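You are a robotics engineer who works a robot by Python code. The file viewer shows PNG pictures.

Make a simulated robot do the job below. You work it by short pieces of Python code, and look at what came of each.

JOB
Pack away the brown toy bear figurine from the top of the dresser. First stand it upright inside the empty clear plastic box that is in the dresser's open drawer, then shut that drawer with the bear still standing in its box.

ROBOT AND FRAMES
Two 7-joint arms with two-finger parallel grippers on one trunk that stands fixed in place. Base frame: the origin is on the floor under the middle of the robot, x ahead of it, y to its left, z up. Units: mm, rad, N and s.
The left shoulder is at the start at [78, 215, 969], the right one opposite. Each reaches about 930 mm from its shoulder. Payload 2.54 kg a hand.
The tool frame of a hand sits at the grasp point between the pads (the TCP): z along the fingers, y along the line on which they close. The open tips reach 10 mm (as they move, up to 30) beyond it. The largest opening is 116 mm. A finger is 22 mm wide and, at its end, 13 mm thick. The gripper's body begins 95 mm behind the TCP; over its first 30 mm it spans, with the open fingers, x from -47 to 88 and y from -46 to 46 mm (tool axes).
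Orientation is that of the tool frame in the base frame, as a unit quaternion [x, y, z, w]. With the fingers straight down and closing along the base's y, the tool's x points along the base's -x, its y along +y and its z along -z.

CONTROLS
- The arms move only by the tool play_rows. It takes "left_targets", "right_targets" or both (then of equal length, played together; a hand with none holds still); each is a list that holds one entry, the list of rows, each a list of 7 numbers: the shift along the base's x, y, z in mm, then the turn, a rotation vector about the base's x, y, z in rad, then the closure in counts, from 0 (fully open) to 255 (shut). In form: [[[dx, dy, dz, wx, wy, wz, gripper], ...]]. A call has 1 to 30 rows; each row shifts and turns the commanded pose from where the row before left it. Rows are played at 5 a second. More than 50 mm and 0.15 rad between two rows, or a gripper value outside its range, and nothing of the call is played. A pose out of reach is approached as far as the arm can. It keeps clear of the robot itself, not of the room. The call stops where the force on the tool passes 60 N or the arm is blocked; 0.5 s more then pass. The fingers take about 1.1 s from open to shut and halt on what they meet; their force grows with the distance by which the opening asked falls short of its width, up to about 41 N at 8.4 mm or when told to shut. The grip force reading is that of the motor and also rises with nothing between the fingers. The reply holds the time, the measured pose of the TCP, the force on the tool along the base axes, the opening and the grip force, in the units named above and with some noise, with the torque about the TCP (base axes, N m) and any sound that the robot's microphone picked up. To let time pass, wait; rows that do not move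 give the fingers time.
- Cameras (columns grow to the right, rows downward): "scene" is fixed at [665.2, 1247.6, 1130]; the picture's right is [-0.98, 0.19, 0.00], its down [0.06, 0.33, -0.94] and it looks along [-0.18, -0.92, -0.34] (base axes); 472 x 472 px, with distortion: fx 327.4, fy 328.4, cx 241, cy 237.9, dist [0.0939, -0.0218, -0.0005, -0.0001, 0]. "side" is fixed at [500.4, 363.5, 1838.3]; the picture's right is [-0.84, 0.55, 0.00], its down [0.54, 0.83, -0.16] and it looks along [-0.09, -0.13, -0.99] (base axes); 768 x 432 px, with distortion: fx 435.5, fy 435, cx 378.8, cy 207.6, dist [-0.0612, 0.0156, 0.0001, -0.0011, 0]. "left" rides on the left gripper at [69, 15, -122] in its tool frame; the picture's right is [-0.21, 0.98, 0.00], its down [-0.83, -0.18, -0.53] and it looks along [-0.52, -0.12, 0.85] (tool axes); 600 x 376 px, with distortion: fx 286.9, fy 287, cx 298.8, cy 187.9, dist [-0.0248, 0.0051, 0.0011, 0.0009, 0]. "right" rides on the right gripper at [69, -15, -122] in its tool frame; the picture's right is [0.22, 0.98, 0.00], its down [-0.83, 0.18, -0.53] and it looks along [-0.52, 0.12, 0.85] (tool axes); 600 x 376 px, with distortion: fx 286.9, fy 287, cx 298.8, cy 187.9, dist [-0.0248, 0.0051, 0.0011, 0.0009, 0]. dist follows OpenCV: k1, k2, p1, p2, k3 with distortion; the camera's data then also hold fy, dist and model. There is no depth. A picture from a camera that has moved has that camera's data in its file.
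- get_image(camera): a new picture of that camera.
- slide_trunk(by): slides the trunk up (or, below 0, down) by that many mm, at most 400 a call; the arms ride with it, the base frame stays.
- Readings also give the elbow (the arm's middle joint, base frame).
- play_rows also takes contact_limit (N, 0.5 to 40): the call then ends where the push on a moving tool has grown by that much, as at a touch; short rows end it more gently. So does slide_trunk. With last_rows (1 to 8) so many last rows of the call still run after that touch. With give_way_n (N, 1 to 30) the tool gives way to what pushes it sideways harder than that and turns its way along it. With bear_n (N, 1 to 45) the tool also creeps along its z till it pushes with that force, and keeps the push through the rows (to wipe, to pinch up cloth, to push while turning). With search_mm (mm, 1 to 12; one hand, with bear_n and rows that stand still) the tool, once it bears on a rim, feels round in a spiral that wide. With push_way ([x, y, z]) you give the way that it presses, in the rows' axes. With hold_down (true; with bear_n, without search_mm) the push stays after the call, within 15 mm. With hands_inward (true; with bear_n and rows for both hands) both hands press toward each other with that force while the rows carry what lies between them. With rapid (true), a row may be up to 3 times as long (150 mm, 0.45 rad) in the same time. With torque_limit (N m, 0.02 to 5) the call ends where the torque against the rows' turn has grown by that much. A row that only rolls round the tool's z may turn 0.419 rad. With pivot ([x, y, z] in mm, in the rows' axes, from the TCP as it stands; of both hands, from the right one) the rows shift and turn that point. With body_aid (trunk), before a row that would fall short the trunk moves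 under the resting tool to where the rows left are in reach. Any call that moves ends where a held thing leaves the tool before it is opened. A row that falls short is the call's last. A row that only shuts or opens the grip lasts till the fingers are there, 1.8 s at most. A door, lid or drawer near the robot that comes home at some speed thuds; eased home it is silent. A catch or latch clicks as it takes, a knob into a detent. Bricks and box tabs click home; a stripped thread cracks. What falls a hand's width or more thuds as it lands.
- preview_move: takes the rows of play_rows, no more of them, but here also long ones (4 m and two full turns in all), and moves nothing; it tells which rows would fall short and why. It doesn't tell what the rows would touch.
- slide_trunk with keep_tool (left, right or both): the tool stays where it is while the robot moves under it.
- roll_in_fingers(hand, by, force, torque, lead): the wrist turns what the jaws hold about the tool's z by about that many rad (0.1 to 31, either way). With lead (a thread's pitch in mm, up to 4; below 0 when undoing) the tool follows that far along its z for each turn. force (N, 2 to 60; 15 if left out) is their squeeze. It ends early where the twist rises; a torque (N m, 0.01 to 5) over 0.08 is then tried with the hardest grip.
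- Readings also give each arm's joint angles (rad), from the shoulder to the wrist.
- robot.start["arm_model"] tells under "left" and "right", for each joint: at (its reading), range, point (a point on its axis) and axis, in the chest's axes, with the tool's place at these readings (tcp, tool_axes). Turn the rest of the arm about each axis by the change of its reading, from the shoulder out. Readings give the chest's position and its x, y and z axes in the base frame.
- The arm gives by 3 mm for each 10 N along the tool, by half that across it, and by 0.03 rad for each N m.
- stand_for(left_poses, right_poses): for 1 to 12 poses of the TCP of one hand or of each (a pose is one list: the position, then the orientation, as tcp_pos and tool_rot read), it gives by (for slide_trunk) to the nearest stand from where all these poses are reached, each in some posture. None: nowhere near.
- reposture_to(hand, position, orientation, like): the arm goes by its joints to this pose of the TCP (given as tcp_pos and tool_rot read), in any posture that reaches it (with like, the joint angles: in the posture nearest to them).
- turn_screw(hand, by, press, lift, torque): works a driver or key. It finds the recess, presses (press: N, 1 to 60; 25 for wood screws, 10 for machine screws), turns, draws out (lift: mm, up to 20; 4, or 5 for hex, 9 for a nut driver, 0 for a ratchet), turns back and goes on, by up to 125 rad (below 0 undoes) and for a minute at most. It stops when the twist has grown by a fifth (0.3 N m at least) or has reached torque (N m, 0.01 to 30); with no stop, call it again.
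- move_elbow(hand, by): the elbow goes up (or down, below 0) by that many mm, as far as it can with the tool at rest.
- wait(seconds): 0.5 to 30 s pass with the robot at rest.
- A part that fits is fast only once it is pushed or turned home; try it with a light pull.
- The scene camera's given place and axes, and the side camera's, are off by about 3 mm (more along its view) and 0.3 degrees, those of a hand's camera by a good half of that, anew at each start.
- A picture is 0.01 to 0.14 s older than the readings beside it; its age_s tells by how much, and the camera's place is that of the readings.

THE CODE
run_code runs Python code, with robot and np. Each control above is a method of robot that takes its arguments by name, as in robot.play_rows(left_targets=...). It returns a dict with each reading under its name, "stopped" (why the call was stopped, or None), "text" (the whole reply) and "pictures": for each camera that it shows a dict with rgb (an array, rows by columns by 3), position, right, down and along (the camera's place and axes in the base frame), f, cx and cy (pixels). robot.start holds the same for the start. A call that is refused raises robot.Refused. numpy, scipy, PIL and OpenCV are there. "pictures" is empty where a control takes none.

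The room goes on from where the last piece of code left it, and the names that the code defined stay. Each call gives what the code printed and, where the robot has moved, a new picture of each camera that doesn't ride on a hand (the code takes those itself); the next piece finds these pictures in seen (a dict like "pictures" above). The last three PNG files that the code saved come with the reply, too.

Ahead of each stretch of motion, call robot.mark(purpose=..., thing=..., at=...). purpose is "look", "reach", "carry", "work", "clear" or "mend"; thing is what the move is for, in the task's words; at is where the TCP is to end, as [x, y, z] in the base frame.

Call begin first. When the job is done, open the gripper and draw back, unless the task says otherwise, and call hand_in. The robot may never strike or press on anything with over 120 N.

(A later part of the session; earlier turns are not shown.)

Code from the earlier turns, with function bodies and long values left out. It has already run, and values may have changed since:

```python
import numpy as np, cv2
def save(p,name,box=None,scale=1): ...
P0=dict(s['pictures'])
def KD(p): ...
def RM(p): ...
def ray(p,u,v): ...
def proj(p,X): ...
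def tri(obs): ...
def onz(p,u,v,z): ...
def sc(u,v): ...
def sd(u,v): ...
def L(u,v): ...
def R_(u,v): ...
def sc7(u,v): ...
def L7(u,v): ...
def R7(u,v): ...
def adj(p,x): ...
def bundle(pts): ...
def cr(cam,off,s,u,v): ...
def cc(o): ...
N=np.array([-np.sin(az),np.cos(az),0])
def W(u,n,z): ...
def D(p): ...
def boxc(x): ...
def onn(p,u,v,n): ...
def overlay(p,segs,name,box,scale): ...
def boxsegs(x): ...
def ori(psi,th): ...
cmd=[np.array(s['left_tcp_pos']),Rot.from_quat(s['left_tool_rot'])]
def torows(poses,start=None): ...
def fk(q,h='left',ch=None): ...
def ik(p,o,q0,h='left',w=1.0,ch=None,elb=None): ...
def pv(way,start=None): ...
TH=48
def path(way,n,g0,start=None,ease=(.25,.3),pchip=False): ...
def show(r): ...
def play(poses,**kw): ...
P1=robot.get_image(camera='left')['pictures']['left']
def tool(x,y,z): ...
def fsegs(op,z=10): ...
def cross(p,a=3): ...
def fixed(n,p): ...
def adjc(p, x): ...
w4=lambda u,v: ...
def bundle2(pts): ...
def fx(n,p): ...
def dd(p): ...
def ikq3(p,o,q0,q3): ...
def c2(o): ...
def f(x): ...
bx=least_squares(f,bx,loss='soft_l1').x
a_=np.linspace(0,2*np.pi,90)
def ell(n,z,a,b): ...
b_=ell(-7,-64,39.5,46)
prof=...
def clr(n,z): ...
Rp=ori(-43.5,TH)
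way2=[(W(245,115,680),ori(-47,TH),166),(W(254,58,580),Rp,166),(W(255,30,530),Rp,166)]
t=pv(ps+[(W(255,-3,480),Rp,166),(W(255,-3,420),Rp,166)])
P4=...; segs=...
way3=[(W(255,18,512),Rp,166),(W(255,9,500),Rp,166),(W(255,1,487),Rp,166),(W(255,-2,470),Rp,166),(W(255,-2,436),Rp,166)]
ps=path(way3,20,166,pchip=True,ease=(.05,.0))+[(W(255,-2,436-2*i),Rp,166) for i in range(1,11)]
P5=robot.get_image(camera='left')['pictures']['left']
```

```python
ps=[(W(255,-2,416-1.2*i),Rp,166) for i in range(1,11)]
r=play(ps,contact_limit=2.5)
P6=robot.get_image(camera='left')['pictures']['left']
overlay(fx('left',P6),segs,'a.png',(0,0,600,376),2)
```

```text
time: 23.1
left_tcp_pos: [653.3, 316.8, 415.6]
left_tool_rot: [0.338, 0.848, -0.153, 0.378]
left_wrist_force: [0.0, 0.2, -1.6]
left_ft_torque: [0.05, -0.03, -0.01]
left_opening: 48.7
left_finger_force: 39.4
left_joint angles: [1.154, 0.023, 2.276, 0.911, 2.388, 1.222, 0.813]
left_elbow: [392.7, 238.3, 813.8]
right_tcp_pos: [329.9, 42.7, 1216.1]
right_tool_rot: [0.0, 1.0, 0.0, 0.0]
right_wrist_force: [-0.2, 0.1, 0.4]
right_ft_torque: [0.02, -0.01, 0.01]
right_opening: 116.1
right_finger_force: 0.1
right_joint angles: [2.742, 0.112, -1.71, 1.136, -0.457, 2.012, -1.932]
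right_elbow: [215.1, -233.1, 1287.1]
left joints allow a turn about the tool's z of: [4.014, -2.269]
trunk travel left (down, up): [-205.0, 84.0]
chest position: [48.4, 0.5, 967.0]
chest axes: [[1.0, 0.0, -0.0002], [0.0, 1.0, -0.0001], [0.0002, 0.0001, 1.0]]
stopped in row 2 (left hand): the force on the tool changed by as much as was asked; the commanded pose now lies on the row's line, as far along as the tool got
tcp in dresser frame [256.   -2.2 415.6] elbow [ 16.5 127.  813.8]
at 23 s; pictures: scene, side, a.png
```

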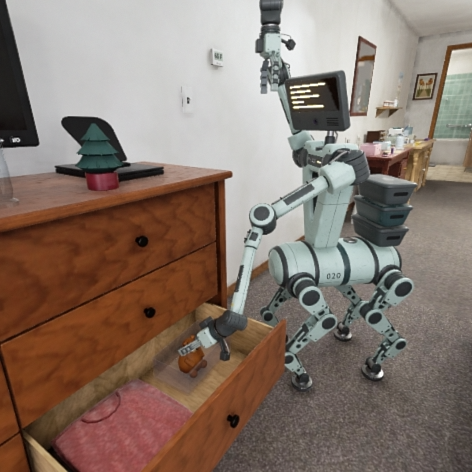

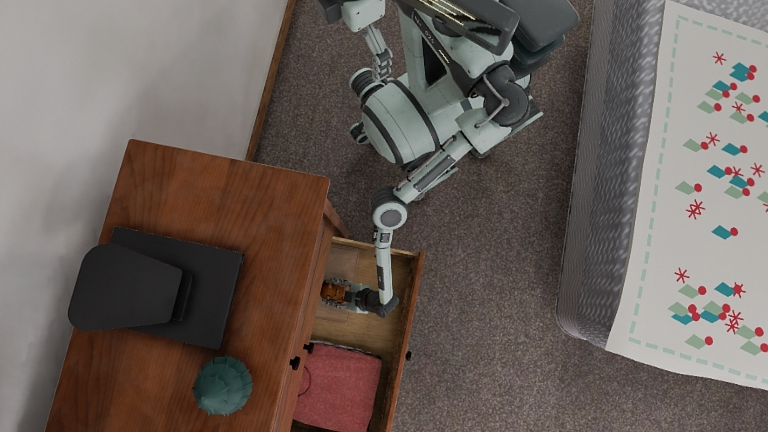

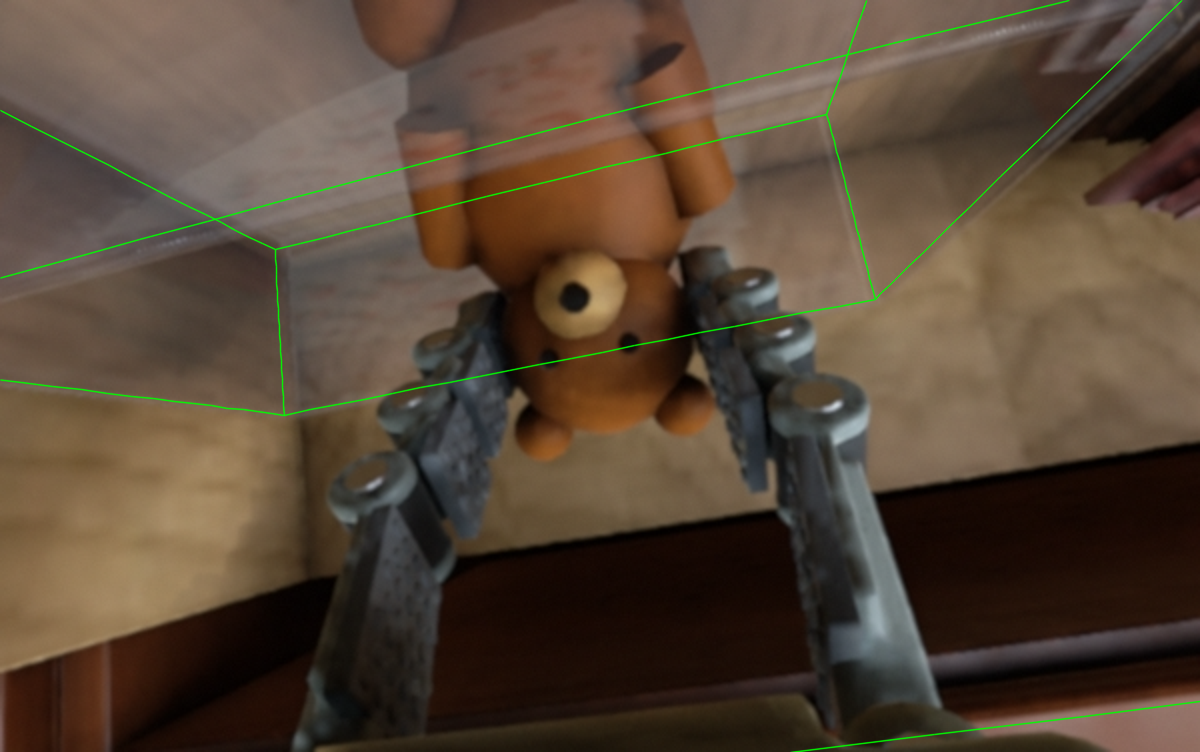

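```python
w=robot.wait(seconds=0.5);print(w['left_wrist_force'],w['left_ft_torque'],w['left_tcp_pos'])
F6=fx('left',P6);SC=fx('scene',P0['scene'])
for nm,a,b in [('far back bot',(826,114),sc7(175,608)),('near back bot',(283,252),sc7(490,332)),('far back top',(878,303),sc7(160,482)),('near back top',(286,418),sc7(482,205))]:
    Xc,e=tri([cr(F6,(0,0),2,*a),c2(b)]);print(nm,D(Xc),e)
Xc,e=tri([cr(F6,(0,0),2,283,252),cr(fx('left',P4),(0,0),2,312,77),c2(L7(198,708))]);print(D(Xc),e)
Xc,e=tri([cr(fx('left',P1),(0,0),2,828,223),c2(R_(294,570)),(fx('side',P0['side']),130,139)]);print('top back corner',D(Xc),e)
```

```text
[0.0, 0.1, -3.4] [0.02, 0.02, 0.0] [653.2, 315.9, 416.6]
far back bot [351.5 -76.4 323.5] [[-0.4, 1.4], [0.1, 0.3]]
near back bot [120.7 -82.2 329.2] [[-0.7, 0.5], [-0.1, 0.1]]
far back top [353.4 -76.  398.9] [[0.7, -1.4], [0.0, -0.4]]
near back top [108.4 -95.5 398.7] [[-0.9, 0.4], [-0.2, 0.1]]
[117.2 -86.2 326.5] [[-1.5, 0.1], [-0.8, -1.3], [0.1, 0.6]]
top back corner [   5.2 -440.5  957.1] [[-0.9, -0.4], [-0.3, 0.7], [-0.1, 0.3]]
at 24 s; pictures: scene, side
```

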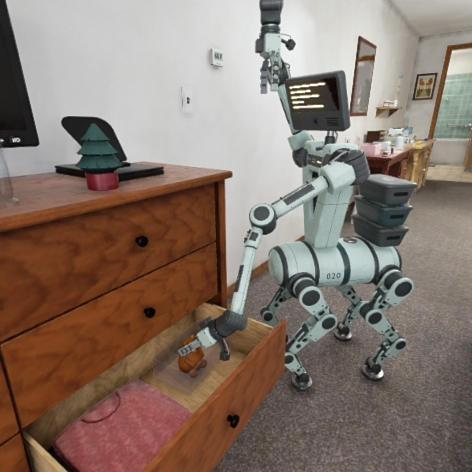

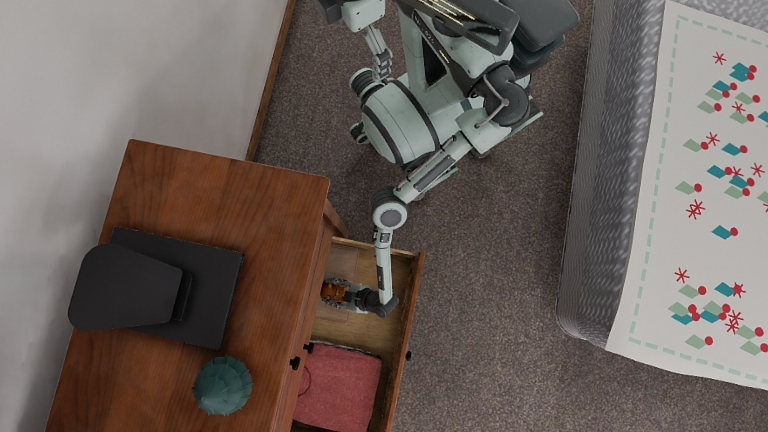

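```python
P7=robot.get_image(camera='left')['pictures']['left']
im=np.clip(P7['rgb'].astype(float)*1.5,0,255).astype(np.uint8)
save({'rgb':im},'a.png',None,2)
def avg(c,n=6):
    p=[robot.get_image(camera=c)['pictures'][c] for i in range(n)];q=dict(p[0]);q['rgb']=np.mean([a['rgb'] for a in p],0).astype(np.uint8);return q
S7=avg('scene');D7=avg('side')
save({'rgb':np.clip(S7['rgb']*1.6,0,255).astype(np.uint8)},'b.png',(140,295,290,410),8)
save({'rgb':np.clip(D7['rgb']*1.6,0,255).astype(np.uint8)},'c.png',(300,230,430,350),8)
```

```text
at 24 s; pictures: a.png, b.png, c.png
```

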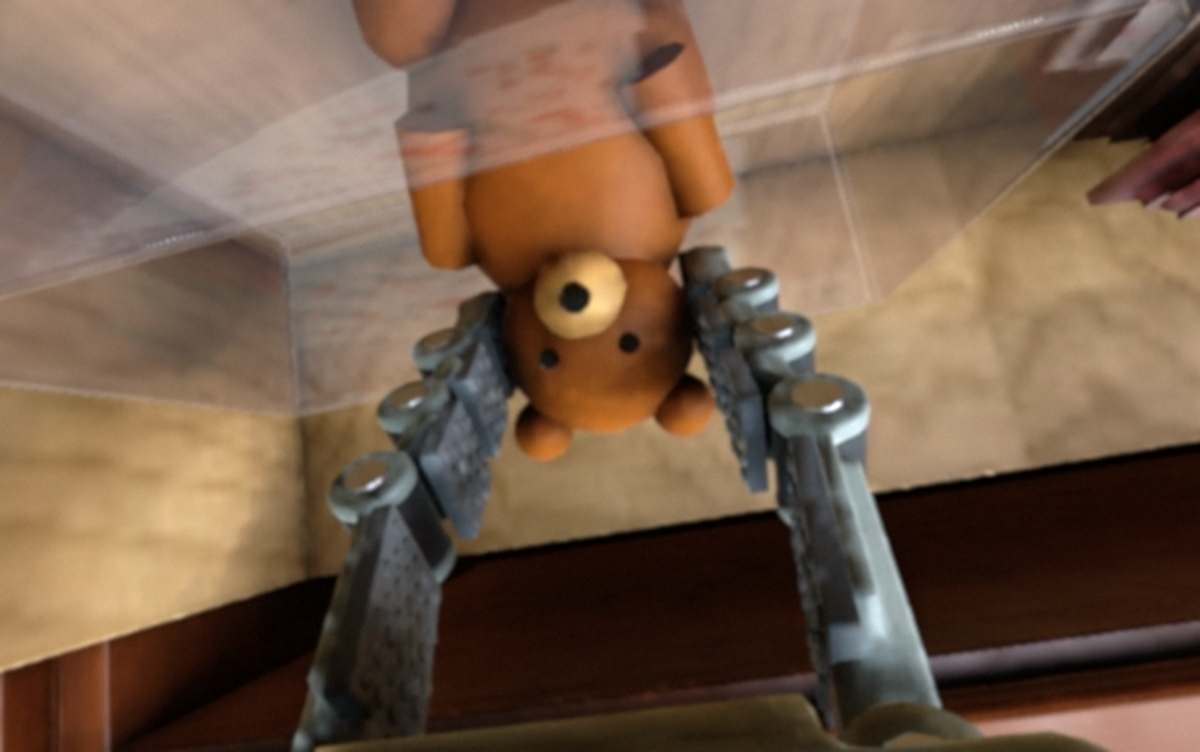

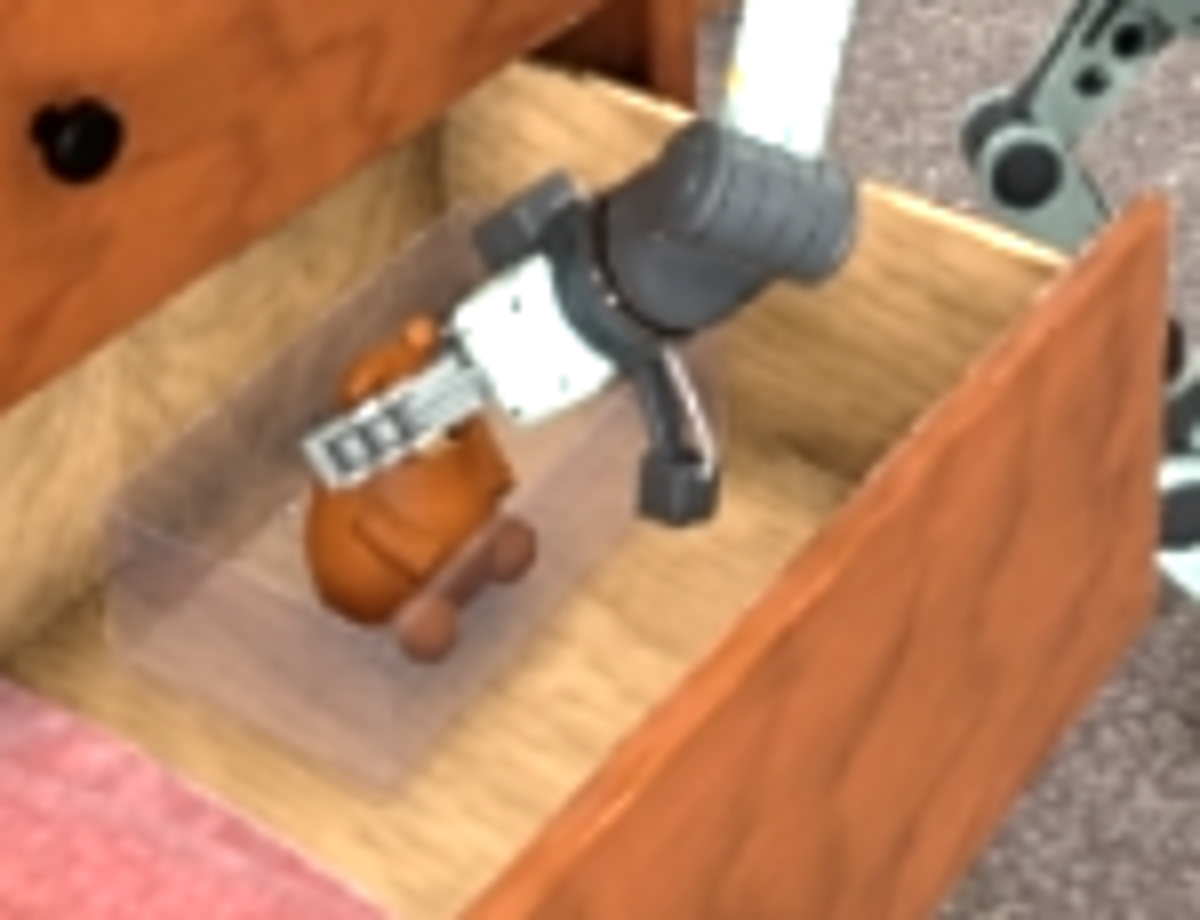

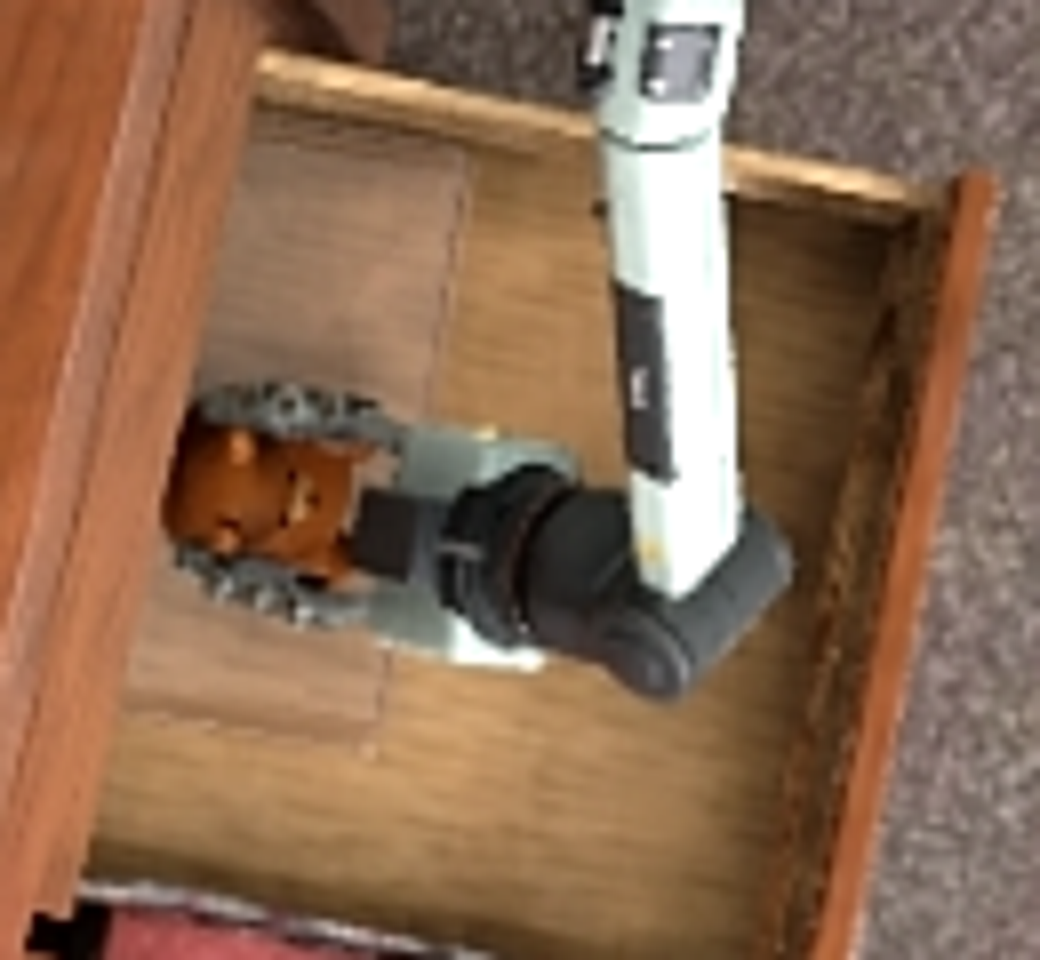

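```python
cmd[:]=[np.array(w['left_tcp_pos']),Rp]
p_=cmd[0].copy()
r=play([(p_-[0,0,1],Rp,166),(p_-[0,0,1.9],Rp,166),(p_-[0,0,1.9],Rp,166),(p_-[0,0,1.9],Rp,166)])
```

```text
time: 24.4
left_tcp_pos: [652.8, 316.0, 416.4]
left_tool_rot: [0.339, 0.847, -0.154, 0.379]
left_wrist_force: [-1.0, -0.7, 1.7]
left_mean force: [-1.05, -0.04, 1.77]
left_ft_torque: [0.0, -0.09, 0.0]
left_opening: 48.7
left_finger_force: 39.9
left_joint angles: [1.15, 0.023, 2.278, 0.908, 2.391, 1.222, 0.81]
left_elbow: [392.7, 238.3, 813.8]
right_tcp_pos: [329.4, 42.7, 1216.1]
right_tool_rot: [0.0, 1.0, 0.0, 0.0]
right_wrist_force: [-0.3, 0.5, 0.8]
right_mean force: [-0.07, -0.05, 0.11]
right_ft_torque: [0.03, 0.0, -0.03]
right_opening: 116.1
right_finger_force: 0.1
right_joint angles: [2.742, 0.112, -1.71, 1.138, -0.457, 2.012, -1.93]
right_elbow: [215.1, -233.1, 1287.1]
left joints allow a turn about the tool's z of: [4.014, -2.269]
trunk travel left (down, up): [-205.0, 84.0]
chest position: [48.1, 0.3, 967.1]
chest axes: [[1.0, 0.0, 0.0003], [0.0, 1.0, 0.0001], [-0.0003, -0.0001, 1.0]]
tcp in dresser frame [255.1  -2.4 416.4] elbow [ 16.5 127.  813.8]
at 24 s; pictures: scene, side
```

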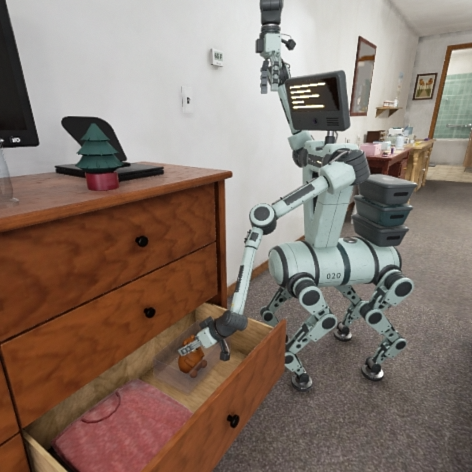

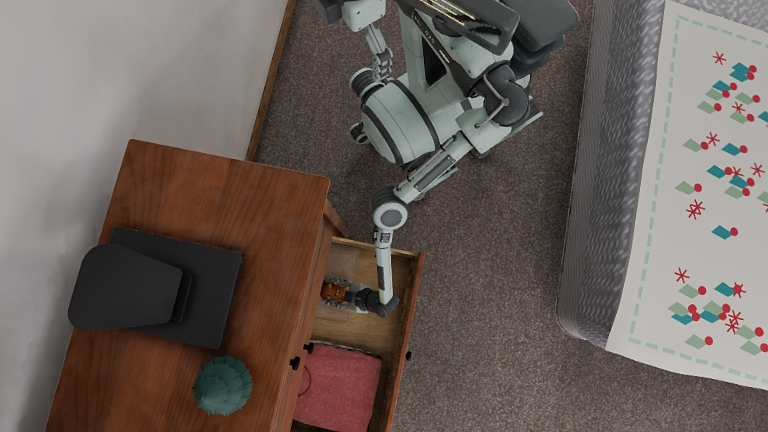

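```python
SD=fx('side',P0['side'])
for z in (100,400,650): print('bed',z,D(onz(SD,557,315,z)),D(onz(SD,575,150,z)),D(onz(SD,606,347,z)))
def sim(ps,q):
    for p,o,g in ps:
        q,e=ik(p,o,q);J=fk(q)[2];print(D(p),int(g),np.round(q,2).tolist(),round(e,1),D(J[3]),round(min(dd(a) for a in np.linspace(J[3],J[5],10))))
    return q
Rq=ori(-44.9,50)
way4=[(W(256,15,460),Rp,90),(W(262,40,518),Rp,110),(W(275,90,562),Rp,160),(W(300,180,580),Rq,225),(W(322,275,570),Rq,255),(W(330,310,535),Rq,255),(W(330,308,485),Rq,255)]
ps=path(way4,22,90,pchip=True,ease=(.2,.25))
q=sim(ps,np.array(r['left_joint angles']))
push=[(W(330,n,485),Rq,255) for n in np.linspace(300,-5,8)]
q=sim(push,q)
print(pv(ps+push[-1:]))
```

```text
bed 100 [187.6 858.4 100. ] [-496.7  840.3  100. ] [ 272.8 1070.2  100. ]
bed 400 [186.7 734.2 400. ] [-379.4  719.2  400. ] [257.2 909.5 400. ]
bed 650 [185.9 630.8 650. ] [-281.7  618.4  650. ] [244.2 775.6 650. ]
[255.3  -1.7 417.7] 90 [1.16, 0.02, 2.27, 0.92, 2.39, 1.22, 0.81] 0.0 [ 14.8 125.6 815.7] 126
[255.4   1.7 426.5] 90 [1.18, 0.01, 2.27, 0.96, 2.39, 1.24, 0.8] 0.0 [ 14.9 120.6 822.8] 121
[255.6   7.4 441.2] 90 [1.21, -0.0, 2.26, 1.03, 2.38, 1.28, 0.79] 0.0 [ 15.2 113.5 834.1] 114
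[256.   15.6 461.6] 90 [1.26, -0.02, 2.25, 1.11, 2.37, 1.33, 0.77] 0.0 [ 15.6 105.4 849.2] 105
[257.9  25.6 488.1] 99 [1.31, -0.03, 2.23, 1.21, 2.35, 1.38, 0.76] 0.0 [ 16.7  97.8 867.5] 98
[261.2  36.9 513. ] 107 [1.36, -0.04, 2.21, 1.28, 2.32, 1.43, 0.76] 0.0 [ 18.9  93.7 883.5] 94
[265.3  53.1 534.5] 125 [1.39, -0.03, 2.19, 1.33, 2.3, 1.49, 0.75] 0.0 [ 23.3  94.1 896. ] 94
[270.9  74.4 553.6] 146 [1.42, -0.01, 2.16, 1.37, 2.27, 1.54, 0.74] 0.0 [ 30.5  99.1 905.3] 99
[277.   97.5 564.6] 166 [1.43, 0.03, 2.14, 1.38, 2.25, 1.59, 0.72] 0.0 [ 40.  109.  908.2] 109
[284.2 122.8 572.1] 184 [1.42, 0.09, 2.12, 1.37, 2.23, 1.64, 0.7] 0.0 [ 51.8 124.  907.3] 124
[291.9 149.8 577.6] 203 [1.41, 0.15, 2.11, 1.34, 2.21, 1.68, 0.69] 0.0 [ 64.1 142.1 904.4] 142
[299.2 176.9 580. ] 222 [1.39, 0.21, 2.1, 1.3, 2.2, 1.72, 0.67] 0.0 [ 75.5 162.5 899.5] 163
[305.9 204.4 579.3] 232 [1.37, 0.28, 2.09, 1.25, 2.19, 1.75, 0.67] 0.0 [ 84.9 183.  893.7] 183
[312.5 232.7 577. ] 240 [1.35, 0.34, 2.09, 1.2, 2.18, 1.77, 0.66] 0.0 [ 93.3 205.8 886.8] 206
[318.5 259.4 573.2] 249 [1.31, 0.41, 2.09, 1.13, 2.18, 1.79, 0.66] 0.0 [ 99.8 229.3 879.4] 229
[323.9 283.3 566.7] 255 [1.28, 0.48, 2.1, 1.06, 2.18, 1.79, 0.67] 0.0 [104.  253.1 871. ] 253
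[329.1 306.2 546.1] 255 [1.2, 0.55, 2.14, 0.93, 2.2, 1.77, 0.68] 0.0 [104.6 283.7 854. ] 284
[330.  310.  526.6] 255 [1.14, 0.58, 2.18, 0.86, 2.21, 1.73, 0.7] 0.0 [101.4 297.3 840.9] 297
[330.  309.7 509.7] 255 [1.1, 0.59, 2.21, 0.79, 2.23, 1.7, 0.71] 0.0 [ 97.8 306.7 829.9] 307
[330.  309.  496.3] 255 [1.06, 0.61, 2.23, 0.73, 2.24, 1.67, 0.72] 0.0 [ 94.4 314.8 821.2] 315
[330.  308.3 487.9] 255 [1.03, 0.61, 2.25, 0.69, 2.25, 1.65, 0.73] 0.0 [ 92.  320.4 815.6] 320
[330. 308. 485.] 255 [1.02, 0.62, 2.25, 0.68, 2.25, 1.65, 0.73] 0.0 [ 91.2 322.3 813.7] 322
[330. 300. 485.] 255 [1.03, 0.6, 2.25, 0.7, 2.25, 1.64, 0.73] 0.0 [ 91.4 315.2 814.9] 315
[330.  256.4 485. ] 255 [1.09, 0.51, 2.23, 0.78, 2.25, 1.61, 0.73] 0.0 [ 90.6 280.2 821.3] 280
[330.  212.9 485. ] 255 [1.14, 0.43, 2.23, 0.82, 2.25, 1.57, 0.75] 0.0 [ 86.9 250.2 827.3] 250
[330.  169.3 485. ] 255 [1.17, 0.36, 2.23, 0.85, 2.25, 1.52, 0.78] 0.0 [ 81.4 224.5 832.6] 225
[330.  125.7 485. ] 255 [1.2, 0.3, 2.23, 0.84, 2.26, 1.46, 0.81] 0.0 [ 74.7 202.9 836.7] 203
[330.   82.1 485. ] 255 [1.21, 0.25, 2.23, 0.82, 2.26, 1.4, 0.86] 0.0 [ 67.5 185.5 839.2] 185
[330.   38.6 485. ] 255 [1.22, 0.21, 2.24, 0.76, 2.26, 1.32, 0.92] 0.0 [ 60.6 172.4 839.4] 172
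[330.  -5. 485.] 255 [1.21, 0.18, 2.24, 0.67, 2.26, 1.24, 1.0] 0.0 [ 54.8 164.7 836.5] 165
every row is in reach
at 24 s; pictures: scene, side
```

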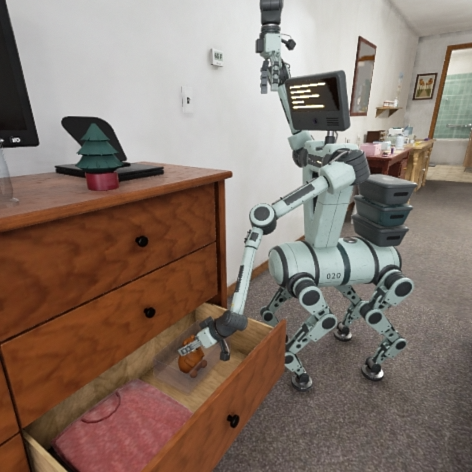

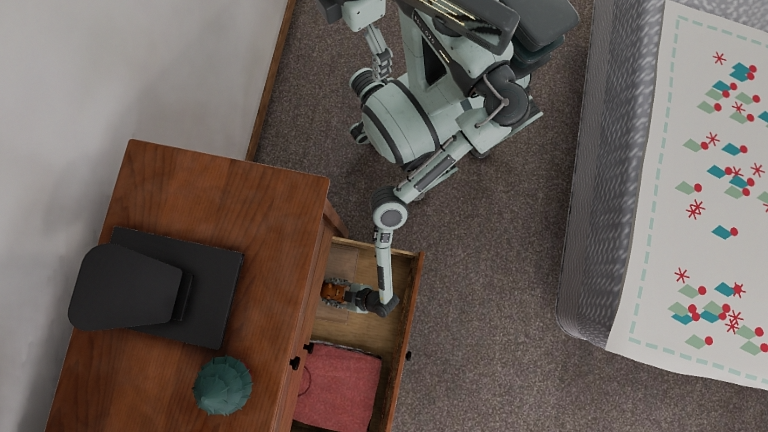

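```python
way4=[(W(256,17,460),Rp,88),(W(275,44,515),Rp,100),(W(300,100,566),Rp,150)]
ps=[(cmd[0].copy(),Rp,88)]+path(way4,11,88,pchip=True,ease=(.4,.2))
t=pv(ps);print(t)
if t.startswith('every'):
    robot.mark(purpose='clear',thing='brown toy bear figurine',at=way4[-1][0].tolist())
    r=play(ps)
    P8=robot.get_image(camera='left')['pictures']['left']
    overlay(fx('left',P8),segs,'a.png',(0,0,600,376),2)
    overlay(fx('scene',robot.get_image(camera='scene')['pictures']['scene']),segs,'b.png',(120,260,280,420),7)
```

```text
every row is in reach
time: 28.7
left_tcp_pos: [611.6, 420.3, 566.4]
left_tool_rot: [0.337, 0.849, -0.151, 0.379]
left_wrist_force: [-0.2, 0.4, 0.5]
left_ft_torque: [-0.01, 0.04, 0.01]
left_opening: 46.5
left_finger_force: 0.2
left_joint angles: [1.422, 0.082, 2.136, 1.292, 2.227, 1.564, 0.768]
left_elbow: [419.0, 262.9, 907.3]
right_tcp_pos: [329.6, 42.7, 1216.1]
right_tool_rot: [0.0, 1.0, 0.0, 0.0]
right_wrist_force: [1.0, -0.3, -0.5]
right_ft_torque: [0.01, -0.02, 0.01]
right_opening: 116.1
right_finger_force: 0.0
right_joint angles: [2.742, 0.112, -1.71, 1.136, -0.459, 2.012, -1.93]
right_elbow: [215.1, -233.1, 1287.1]
left joints allow a turn about the tool's z of: [4.014, -2.269]
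trunk travel left (down, up): [-205.0, 84.0]
chest position: [48.3, 0.4, 967.0]
chest axes: [[1.0, 0.0, 0.0], [0.0, 1.0, 0.0], [0.0, 0.0, 1.0]]
tcp in dresser frame [299.9 100.4 566.4] elbow [ 52.5 125.7 907.3]
at 29 s; pictures: scene, side, a.png, b.png
```

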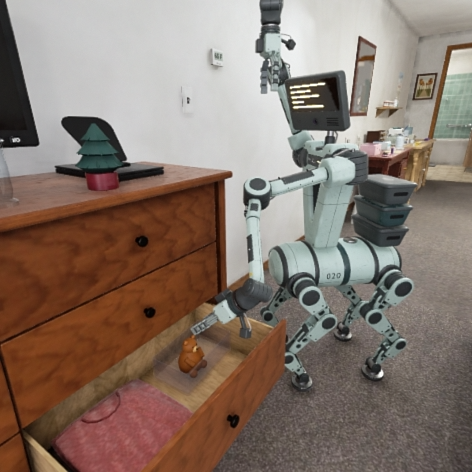

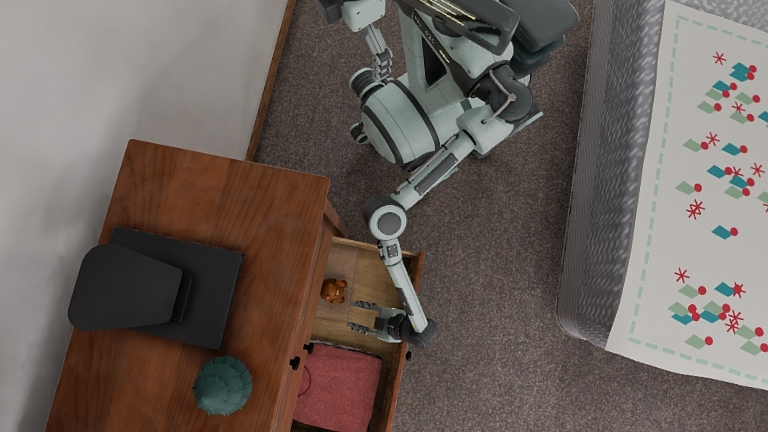

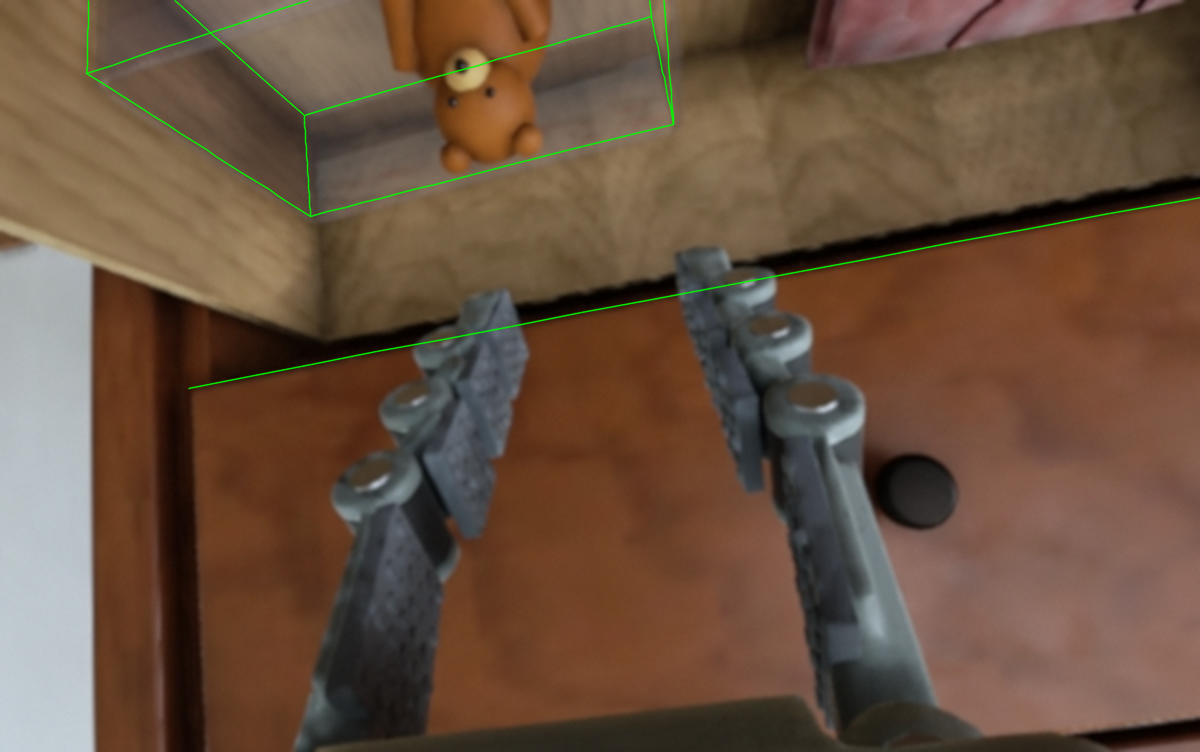

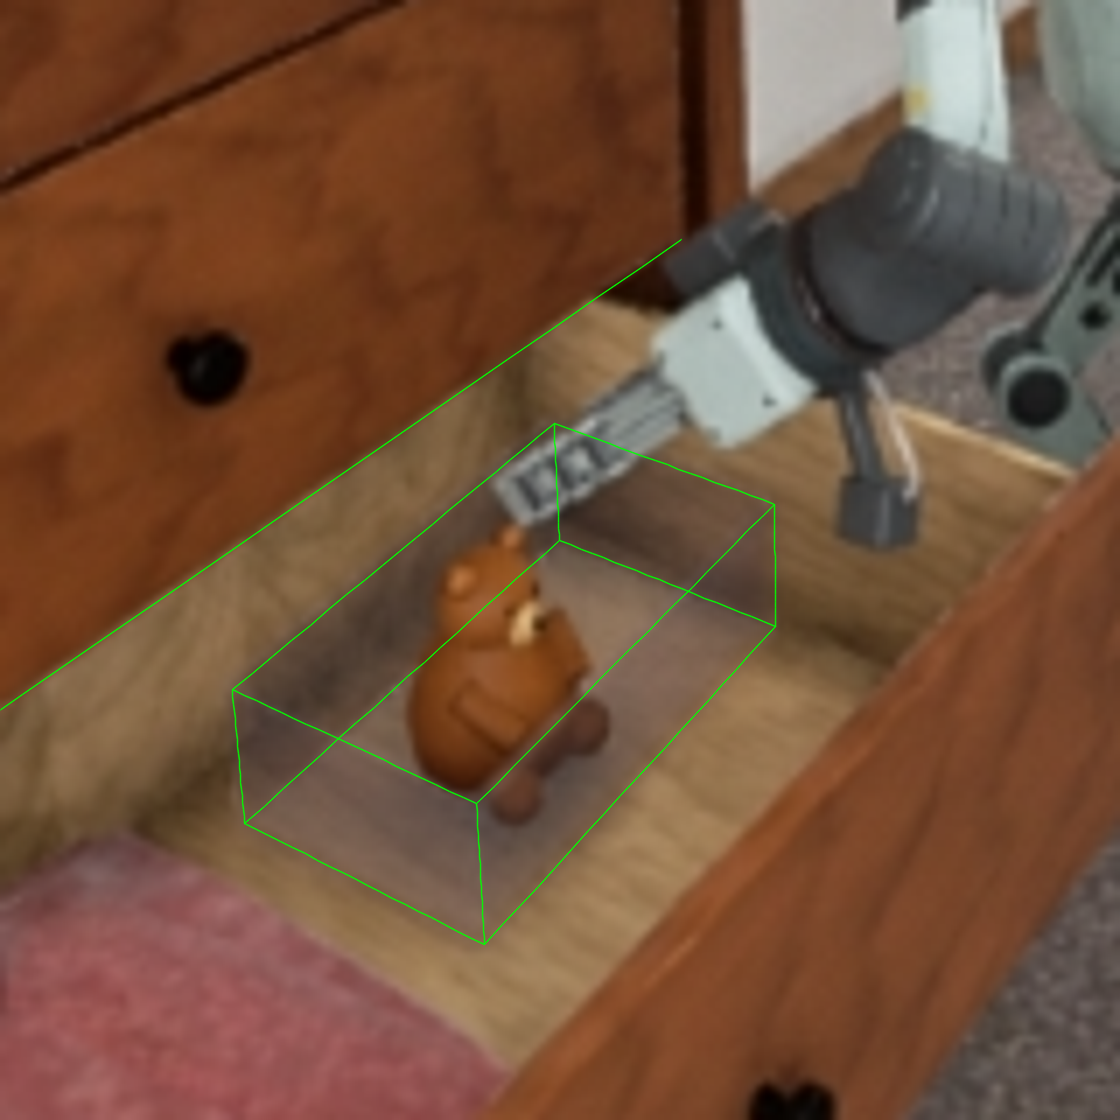

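```python
way5=[(W(312,185,580),Rq,215),(W(325,275,570),Rq,255),(W(330,311,535),Rq,255),(W(330,306,485),Rq,255)]
ps=path(way5,12,150,pchip=True,ease=(.25,.35))
t=pv(ps+[(W(330,-5,485),Rq,255)]);print(t)
if t.startswith('every'):
    robot.mark(purpose='reach',thing="dresser's open drawer",at=way5[-1][0].tolist())
    r=play(ps)
    P9=robot.get_image(camera='left')['pictures']['left']
    overlay(fx('left',P9),[(W(80,260,517),W(730,260,517))],'a.png',(0,0,600,376),2)
```

```text
every row is in reach
time: 31.4
left_tcp_pos: [486.5, 586.1, 484.3]
left_tool_rot: [0.345, 0.838, -0.162, 0.39]
left_wrist_force: [0.1, -0.5, -0.5]
left_ft_torque: [0.0, -0.01, -0.01]
left_opening: 0.0
left_finger_force: 30.8
left_joint angles: [1.04, 0.606, 2.26, 0.707, 2.232, 1.642, 0.723]
left_elbow: [316.0, 427.5, 814.3]
right_tcp_pos: [329.7, 42.7, 1216.1]
right_tool_rot: [0.0, 1.0, 0.0, 0.0]
right_wrist_force: [0.2, 0.2, -0.4]
right_ft_torque: [-0.02, -0.01, 0.01]
right_opening: 116.1
right_finger_force: 0.0
right_joint angles: [2.742, 0.112, -1.71, 1.138, -0.459, 2.012, -1.93]
right_elbow: [217.3, -236.0, 1286.6]
left joints allow a turn about the tool's z of: [3.84, -2.269]
trunk travel left (down, up): [-205.0, 84.0]
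chest position: [48.3, 0.4, 967.3]
chest axes: [[1.0, 0.0, 0.0], [0.0, 1.0, 0.0], [0.0, 0.0, 1.0]]
tcp in dresser frame [329.1 306.  484.3] elbow [ 96.4 314.8 814.3]
at 31 s; pictures: scene, side, a.png
```

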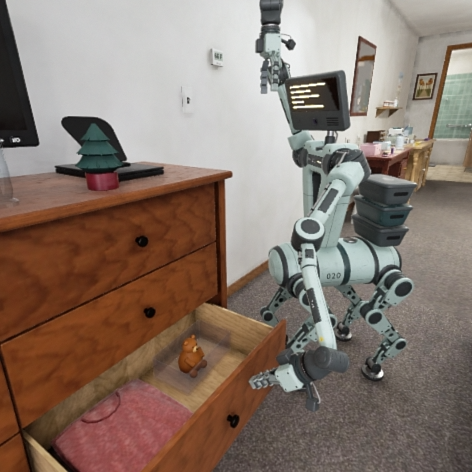

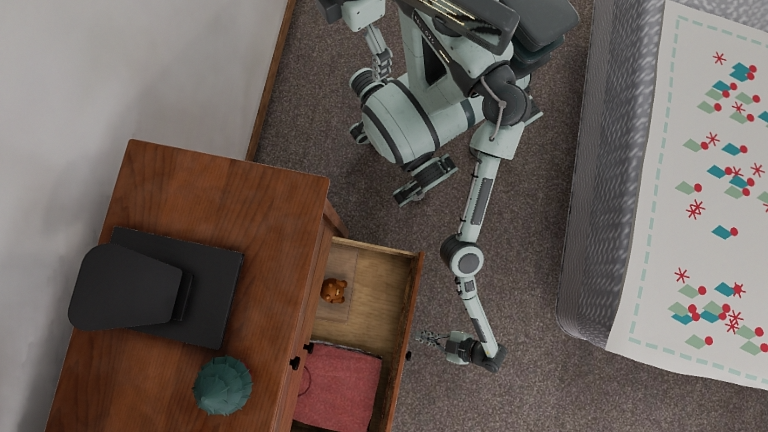

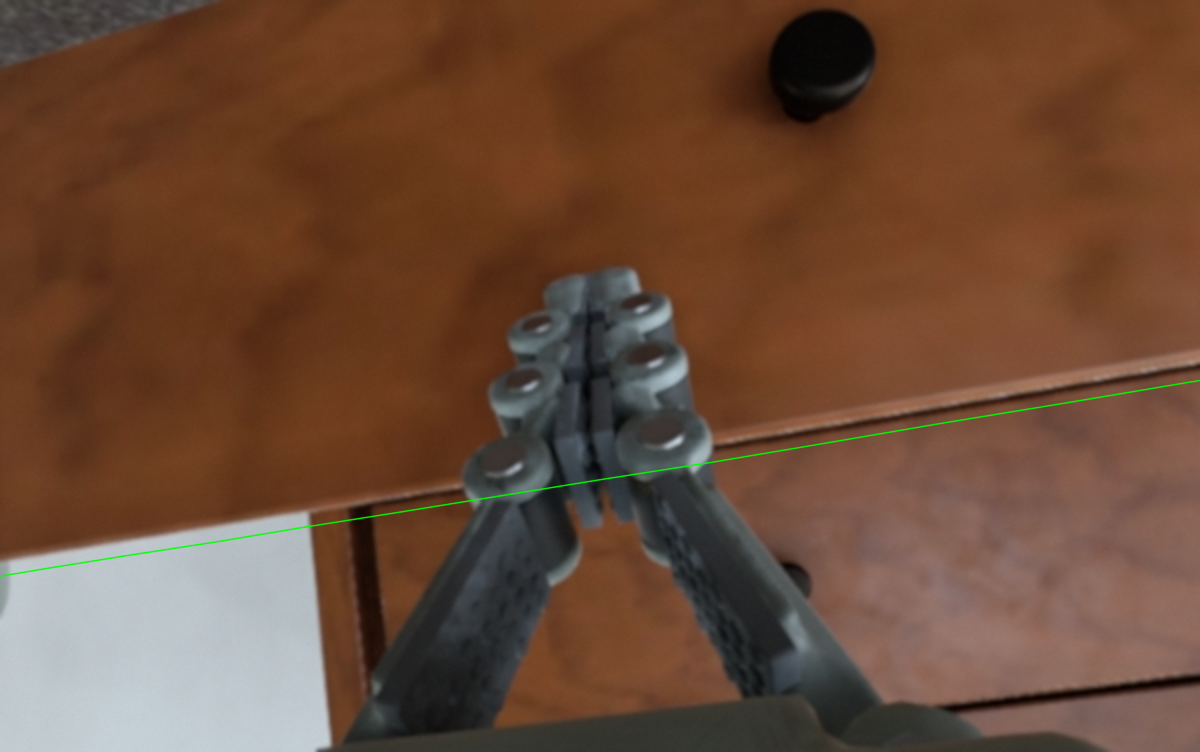

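```python
v=np.r_[3,5,5,5,5,6,8,10,[12]*17,11,9,7,5,3];v=v*281/v.sum()
ps=[(W(330,306-a,485),Rq,255) for a in np.cumsum(v)]
robot.mark(purpose='work',thing="dresser's open drawer",at=W(330,3,485).tolist())
r=play(ps)
print('force along n',np.array(r['left_wrist_force'])@N)
P10=robot.get_image(camera='left')['pictures']['left']
save(P10,'a.png',None,2)
save(robot.get_image(camera='side')['pictures']['side'],'b.png',(260,190,420,400),5)
```

```text
time: 37.9
left_tcp_pos: [688.2, 387.3, 483.6]
left_tool_rot: [0.347, 0.839, -0.162, 0.387]
left_wrist_force: [-2.3, 1.3, 0.0]
left_ft_torque: [0.02, 0.02, -0.04]
left_opening: 0.0
left_finger_force: 35.2
left_joint angles: [1.229, 0.202, 2.265, 0.742, 2.227, 1.288, 0.939]
left_elbow: [392.7, 298.1, 842.5]
right_tcp_pos: [329.5, 42.7, 1216.1]
right_tool_rot: [0.0, 1.0, 0.0, 0.0]
right_wrist_force: [-0.8, -0.5, 0.0]
right_ft_torque: [0.0, 0.02, -0.03]
right_opening: 116.1
right_finger_force: 0.0
right_joint angles: [2.742, 0.112, -1.71, 1.138, -0.459, 2.012, -1.93]
right_elbow: [217.3, -236.0, 1286.6]
left joints allow a turn about the tool's z of: [4.014, -2.094]
trunk travel left (down, up): [-205.0, 84.0]
chest position: [48.2, 0.4, 967.3]
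chest axes: [[1.0, 0.0, 0.0001], [0.0, 1.0, 0.0], [-0.0001, 0.0, 1.0]]
tcp in dresser frame [330.6  22.8 483.6] elbow [ 58.8 169.2 842.5]
force along n 2.546814668648701
at 38 s; pictures: scene, side, a.png, b.png
```

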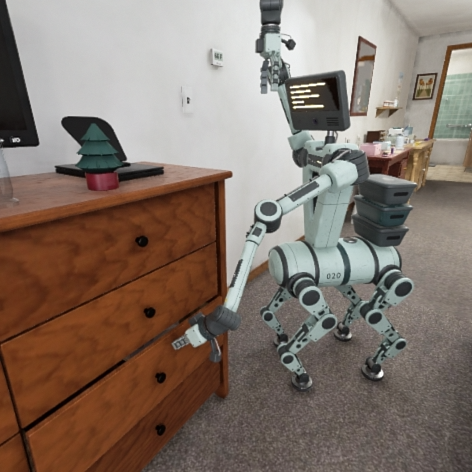

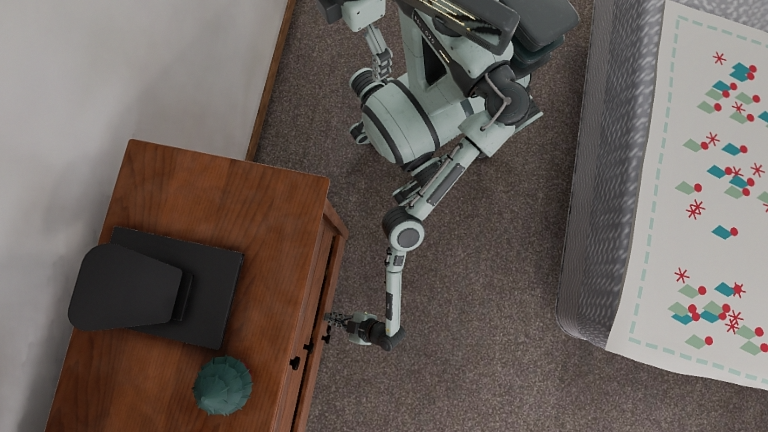

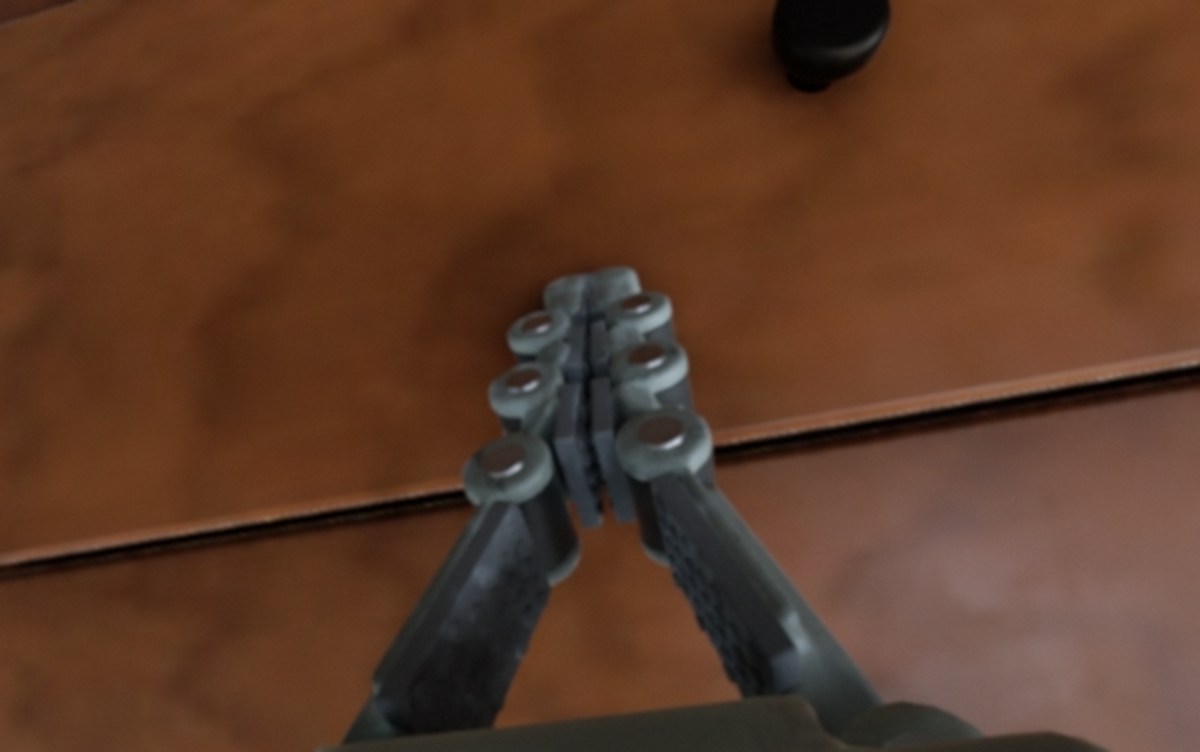

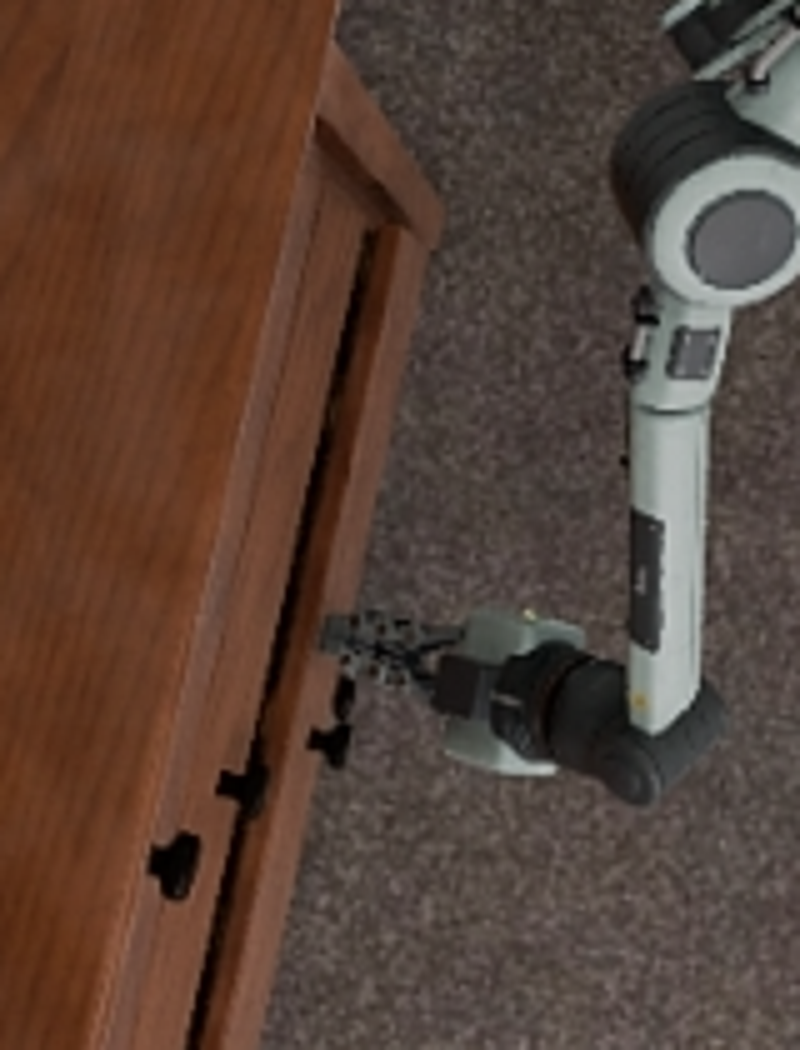

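```python
k,e=tri([cr(SD,(260,190),5,340,745),(SC,161,378)]);print(D(k),e)
v=np.r_[3,4,4,4,4,3,[2]*10]
ps=[(W(330,25-a,485),Rq,255) for a in np.cumsum(v)]
print(pv(ps))
r=play(ps,contact_limit=10)
print('force along n',np.array(r['left_wrist_force'])@N)
P11=robot.get_image(camera='left')['pictures']['left']
save(P11,'a.png',None,2)
save(avg('side'),'b.png',(260,190,420,400),5)
save(avg('scene'),'c.png',(0,220,260,472),4)
```

```text
[404.7  18.9 408. ] [[0.0, 0.0], [-0.0, 0.0]]
every row is in reach
time: 40.7
left_tcp_pos: [701.5, 373.1, 484.9]
left_tool_rot: [0.347, 0.838, -0.162, 0.388]
left_wrist_force: [-1.3, 1.0, 0.6]
left_ft_torque: [0.05, 0.0, -0.03]
left_opening: 0.0
left_finger_force: 35.3
left_joint angles: [1.225, 0.188, 2.265, 0.696, 2.225, 1.248, 0.977]
left_elbow: [394.9, 297.6, 839.8]
right_tcp_pos: [329.6, 42.7, 1216.2]
right_tool_rot: [0.0, 1.0, 0.0, 0.0]
right_wrist_force: [0.6, 0.5, 0.4]
right_ft_torque: [-0.01, 0.01, 0.0]
right_opening: 116.1
right_finger_force: 0.0
right_joint angles: [2.742, 0.112, -1.71, 1.138, -0.459, 2.012, -1.93]
right_elbow: [217.3, -236.0, 1286.6]
left joints allow a turn about the tool's z of: [4.189, -1.92]
trunk travel left (down, up): [-205.0, 84.0]
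chest position: [48.3, 0.5, 967.2]
chest axes: [[1.0, 0.0, 0.0001], [0.0, 1.0, -0.0001], [-0.0001, 0.0001, 1.0]]
heard: thud
stopped in row 12 (left hand): the force on the tool changed by as much as was asked; the commanded pose now lies on the row's line, as far along as the tool got
tcp in dresser frame [329.9   3.4 484.9] elbow [ 60.  167.3 839.8]
force along n 1.6267133597205685
at 41 s; pictures: scene, side, a.png, b.png, c.png
```

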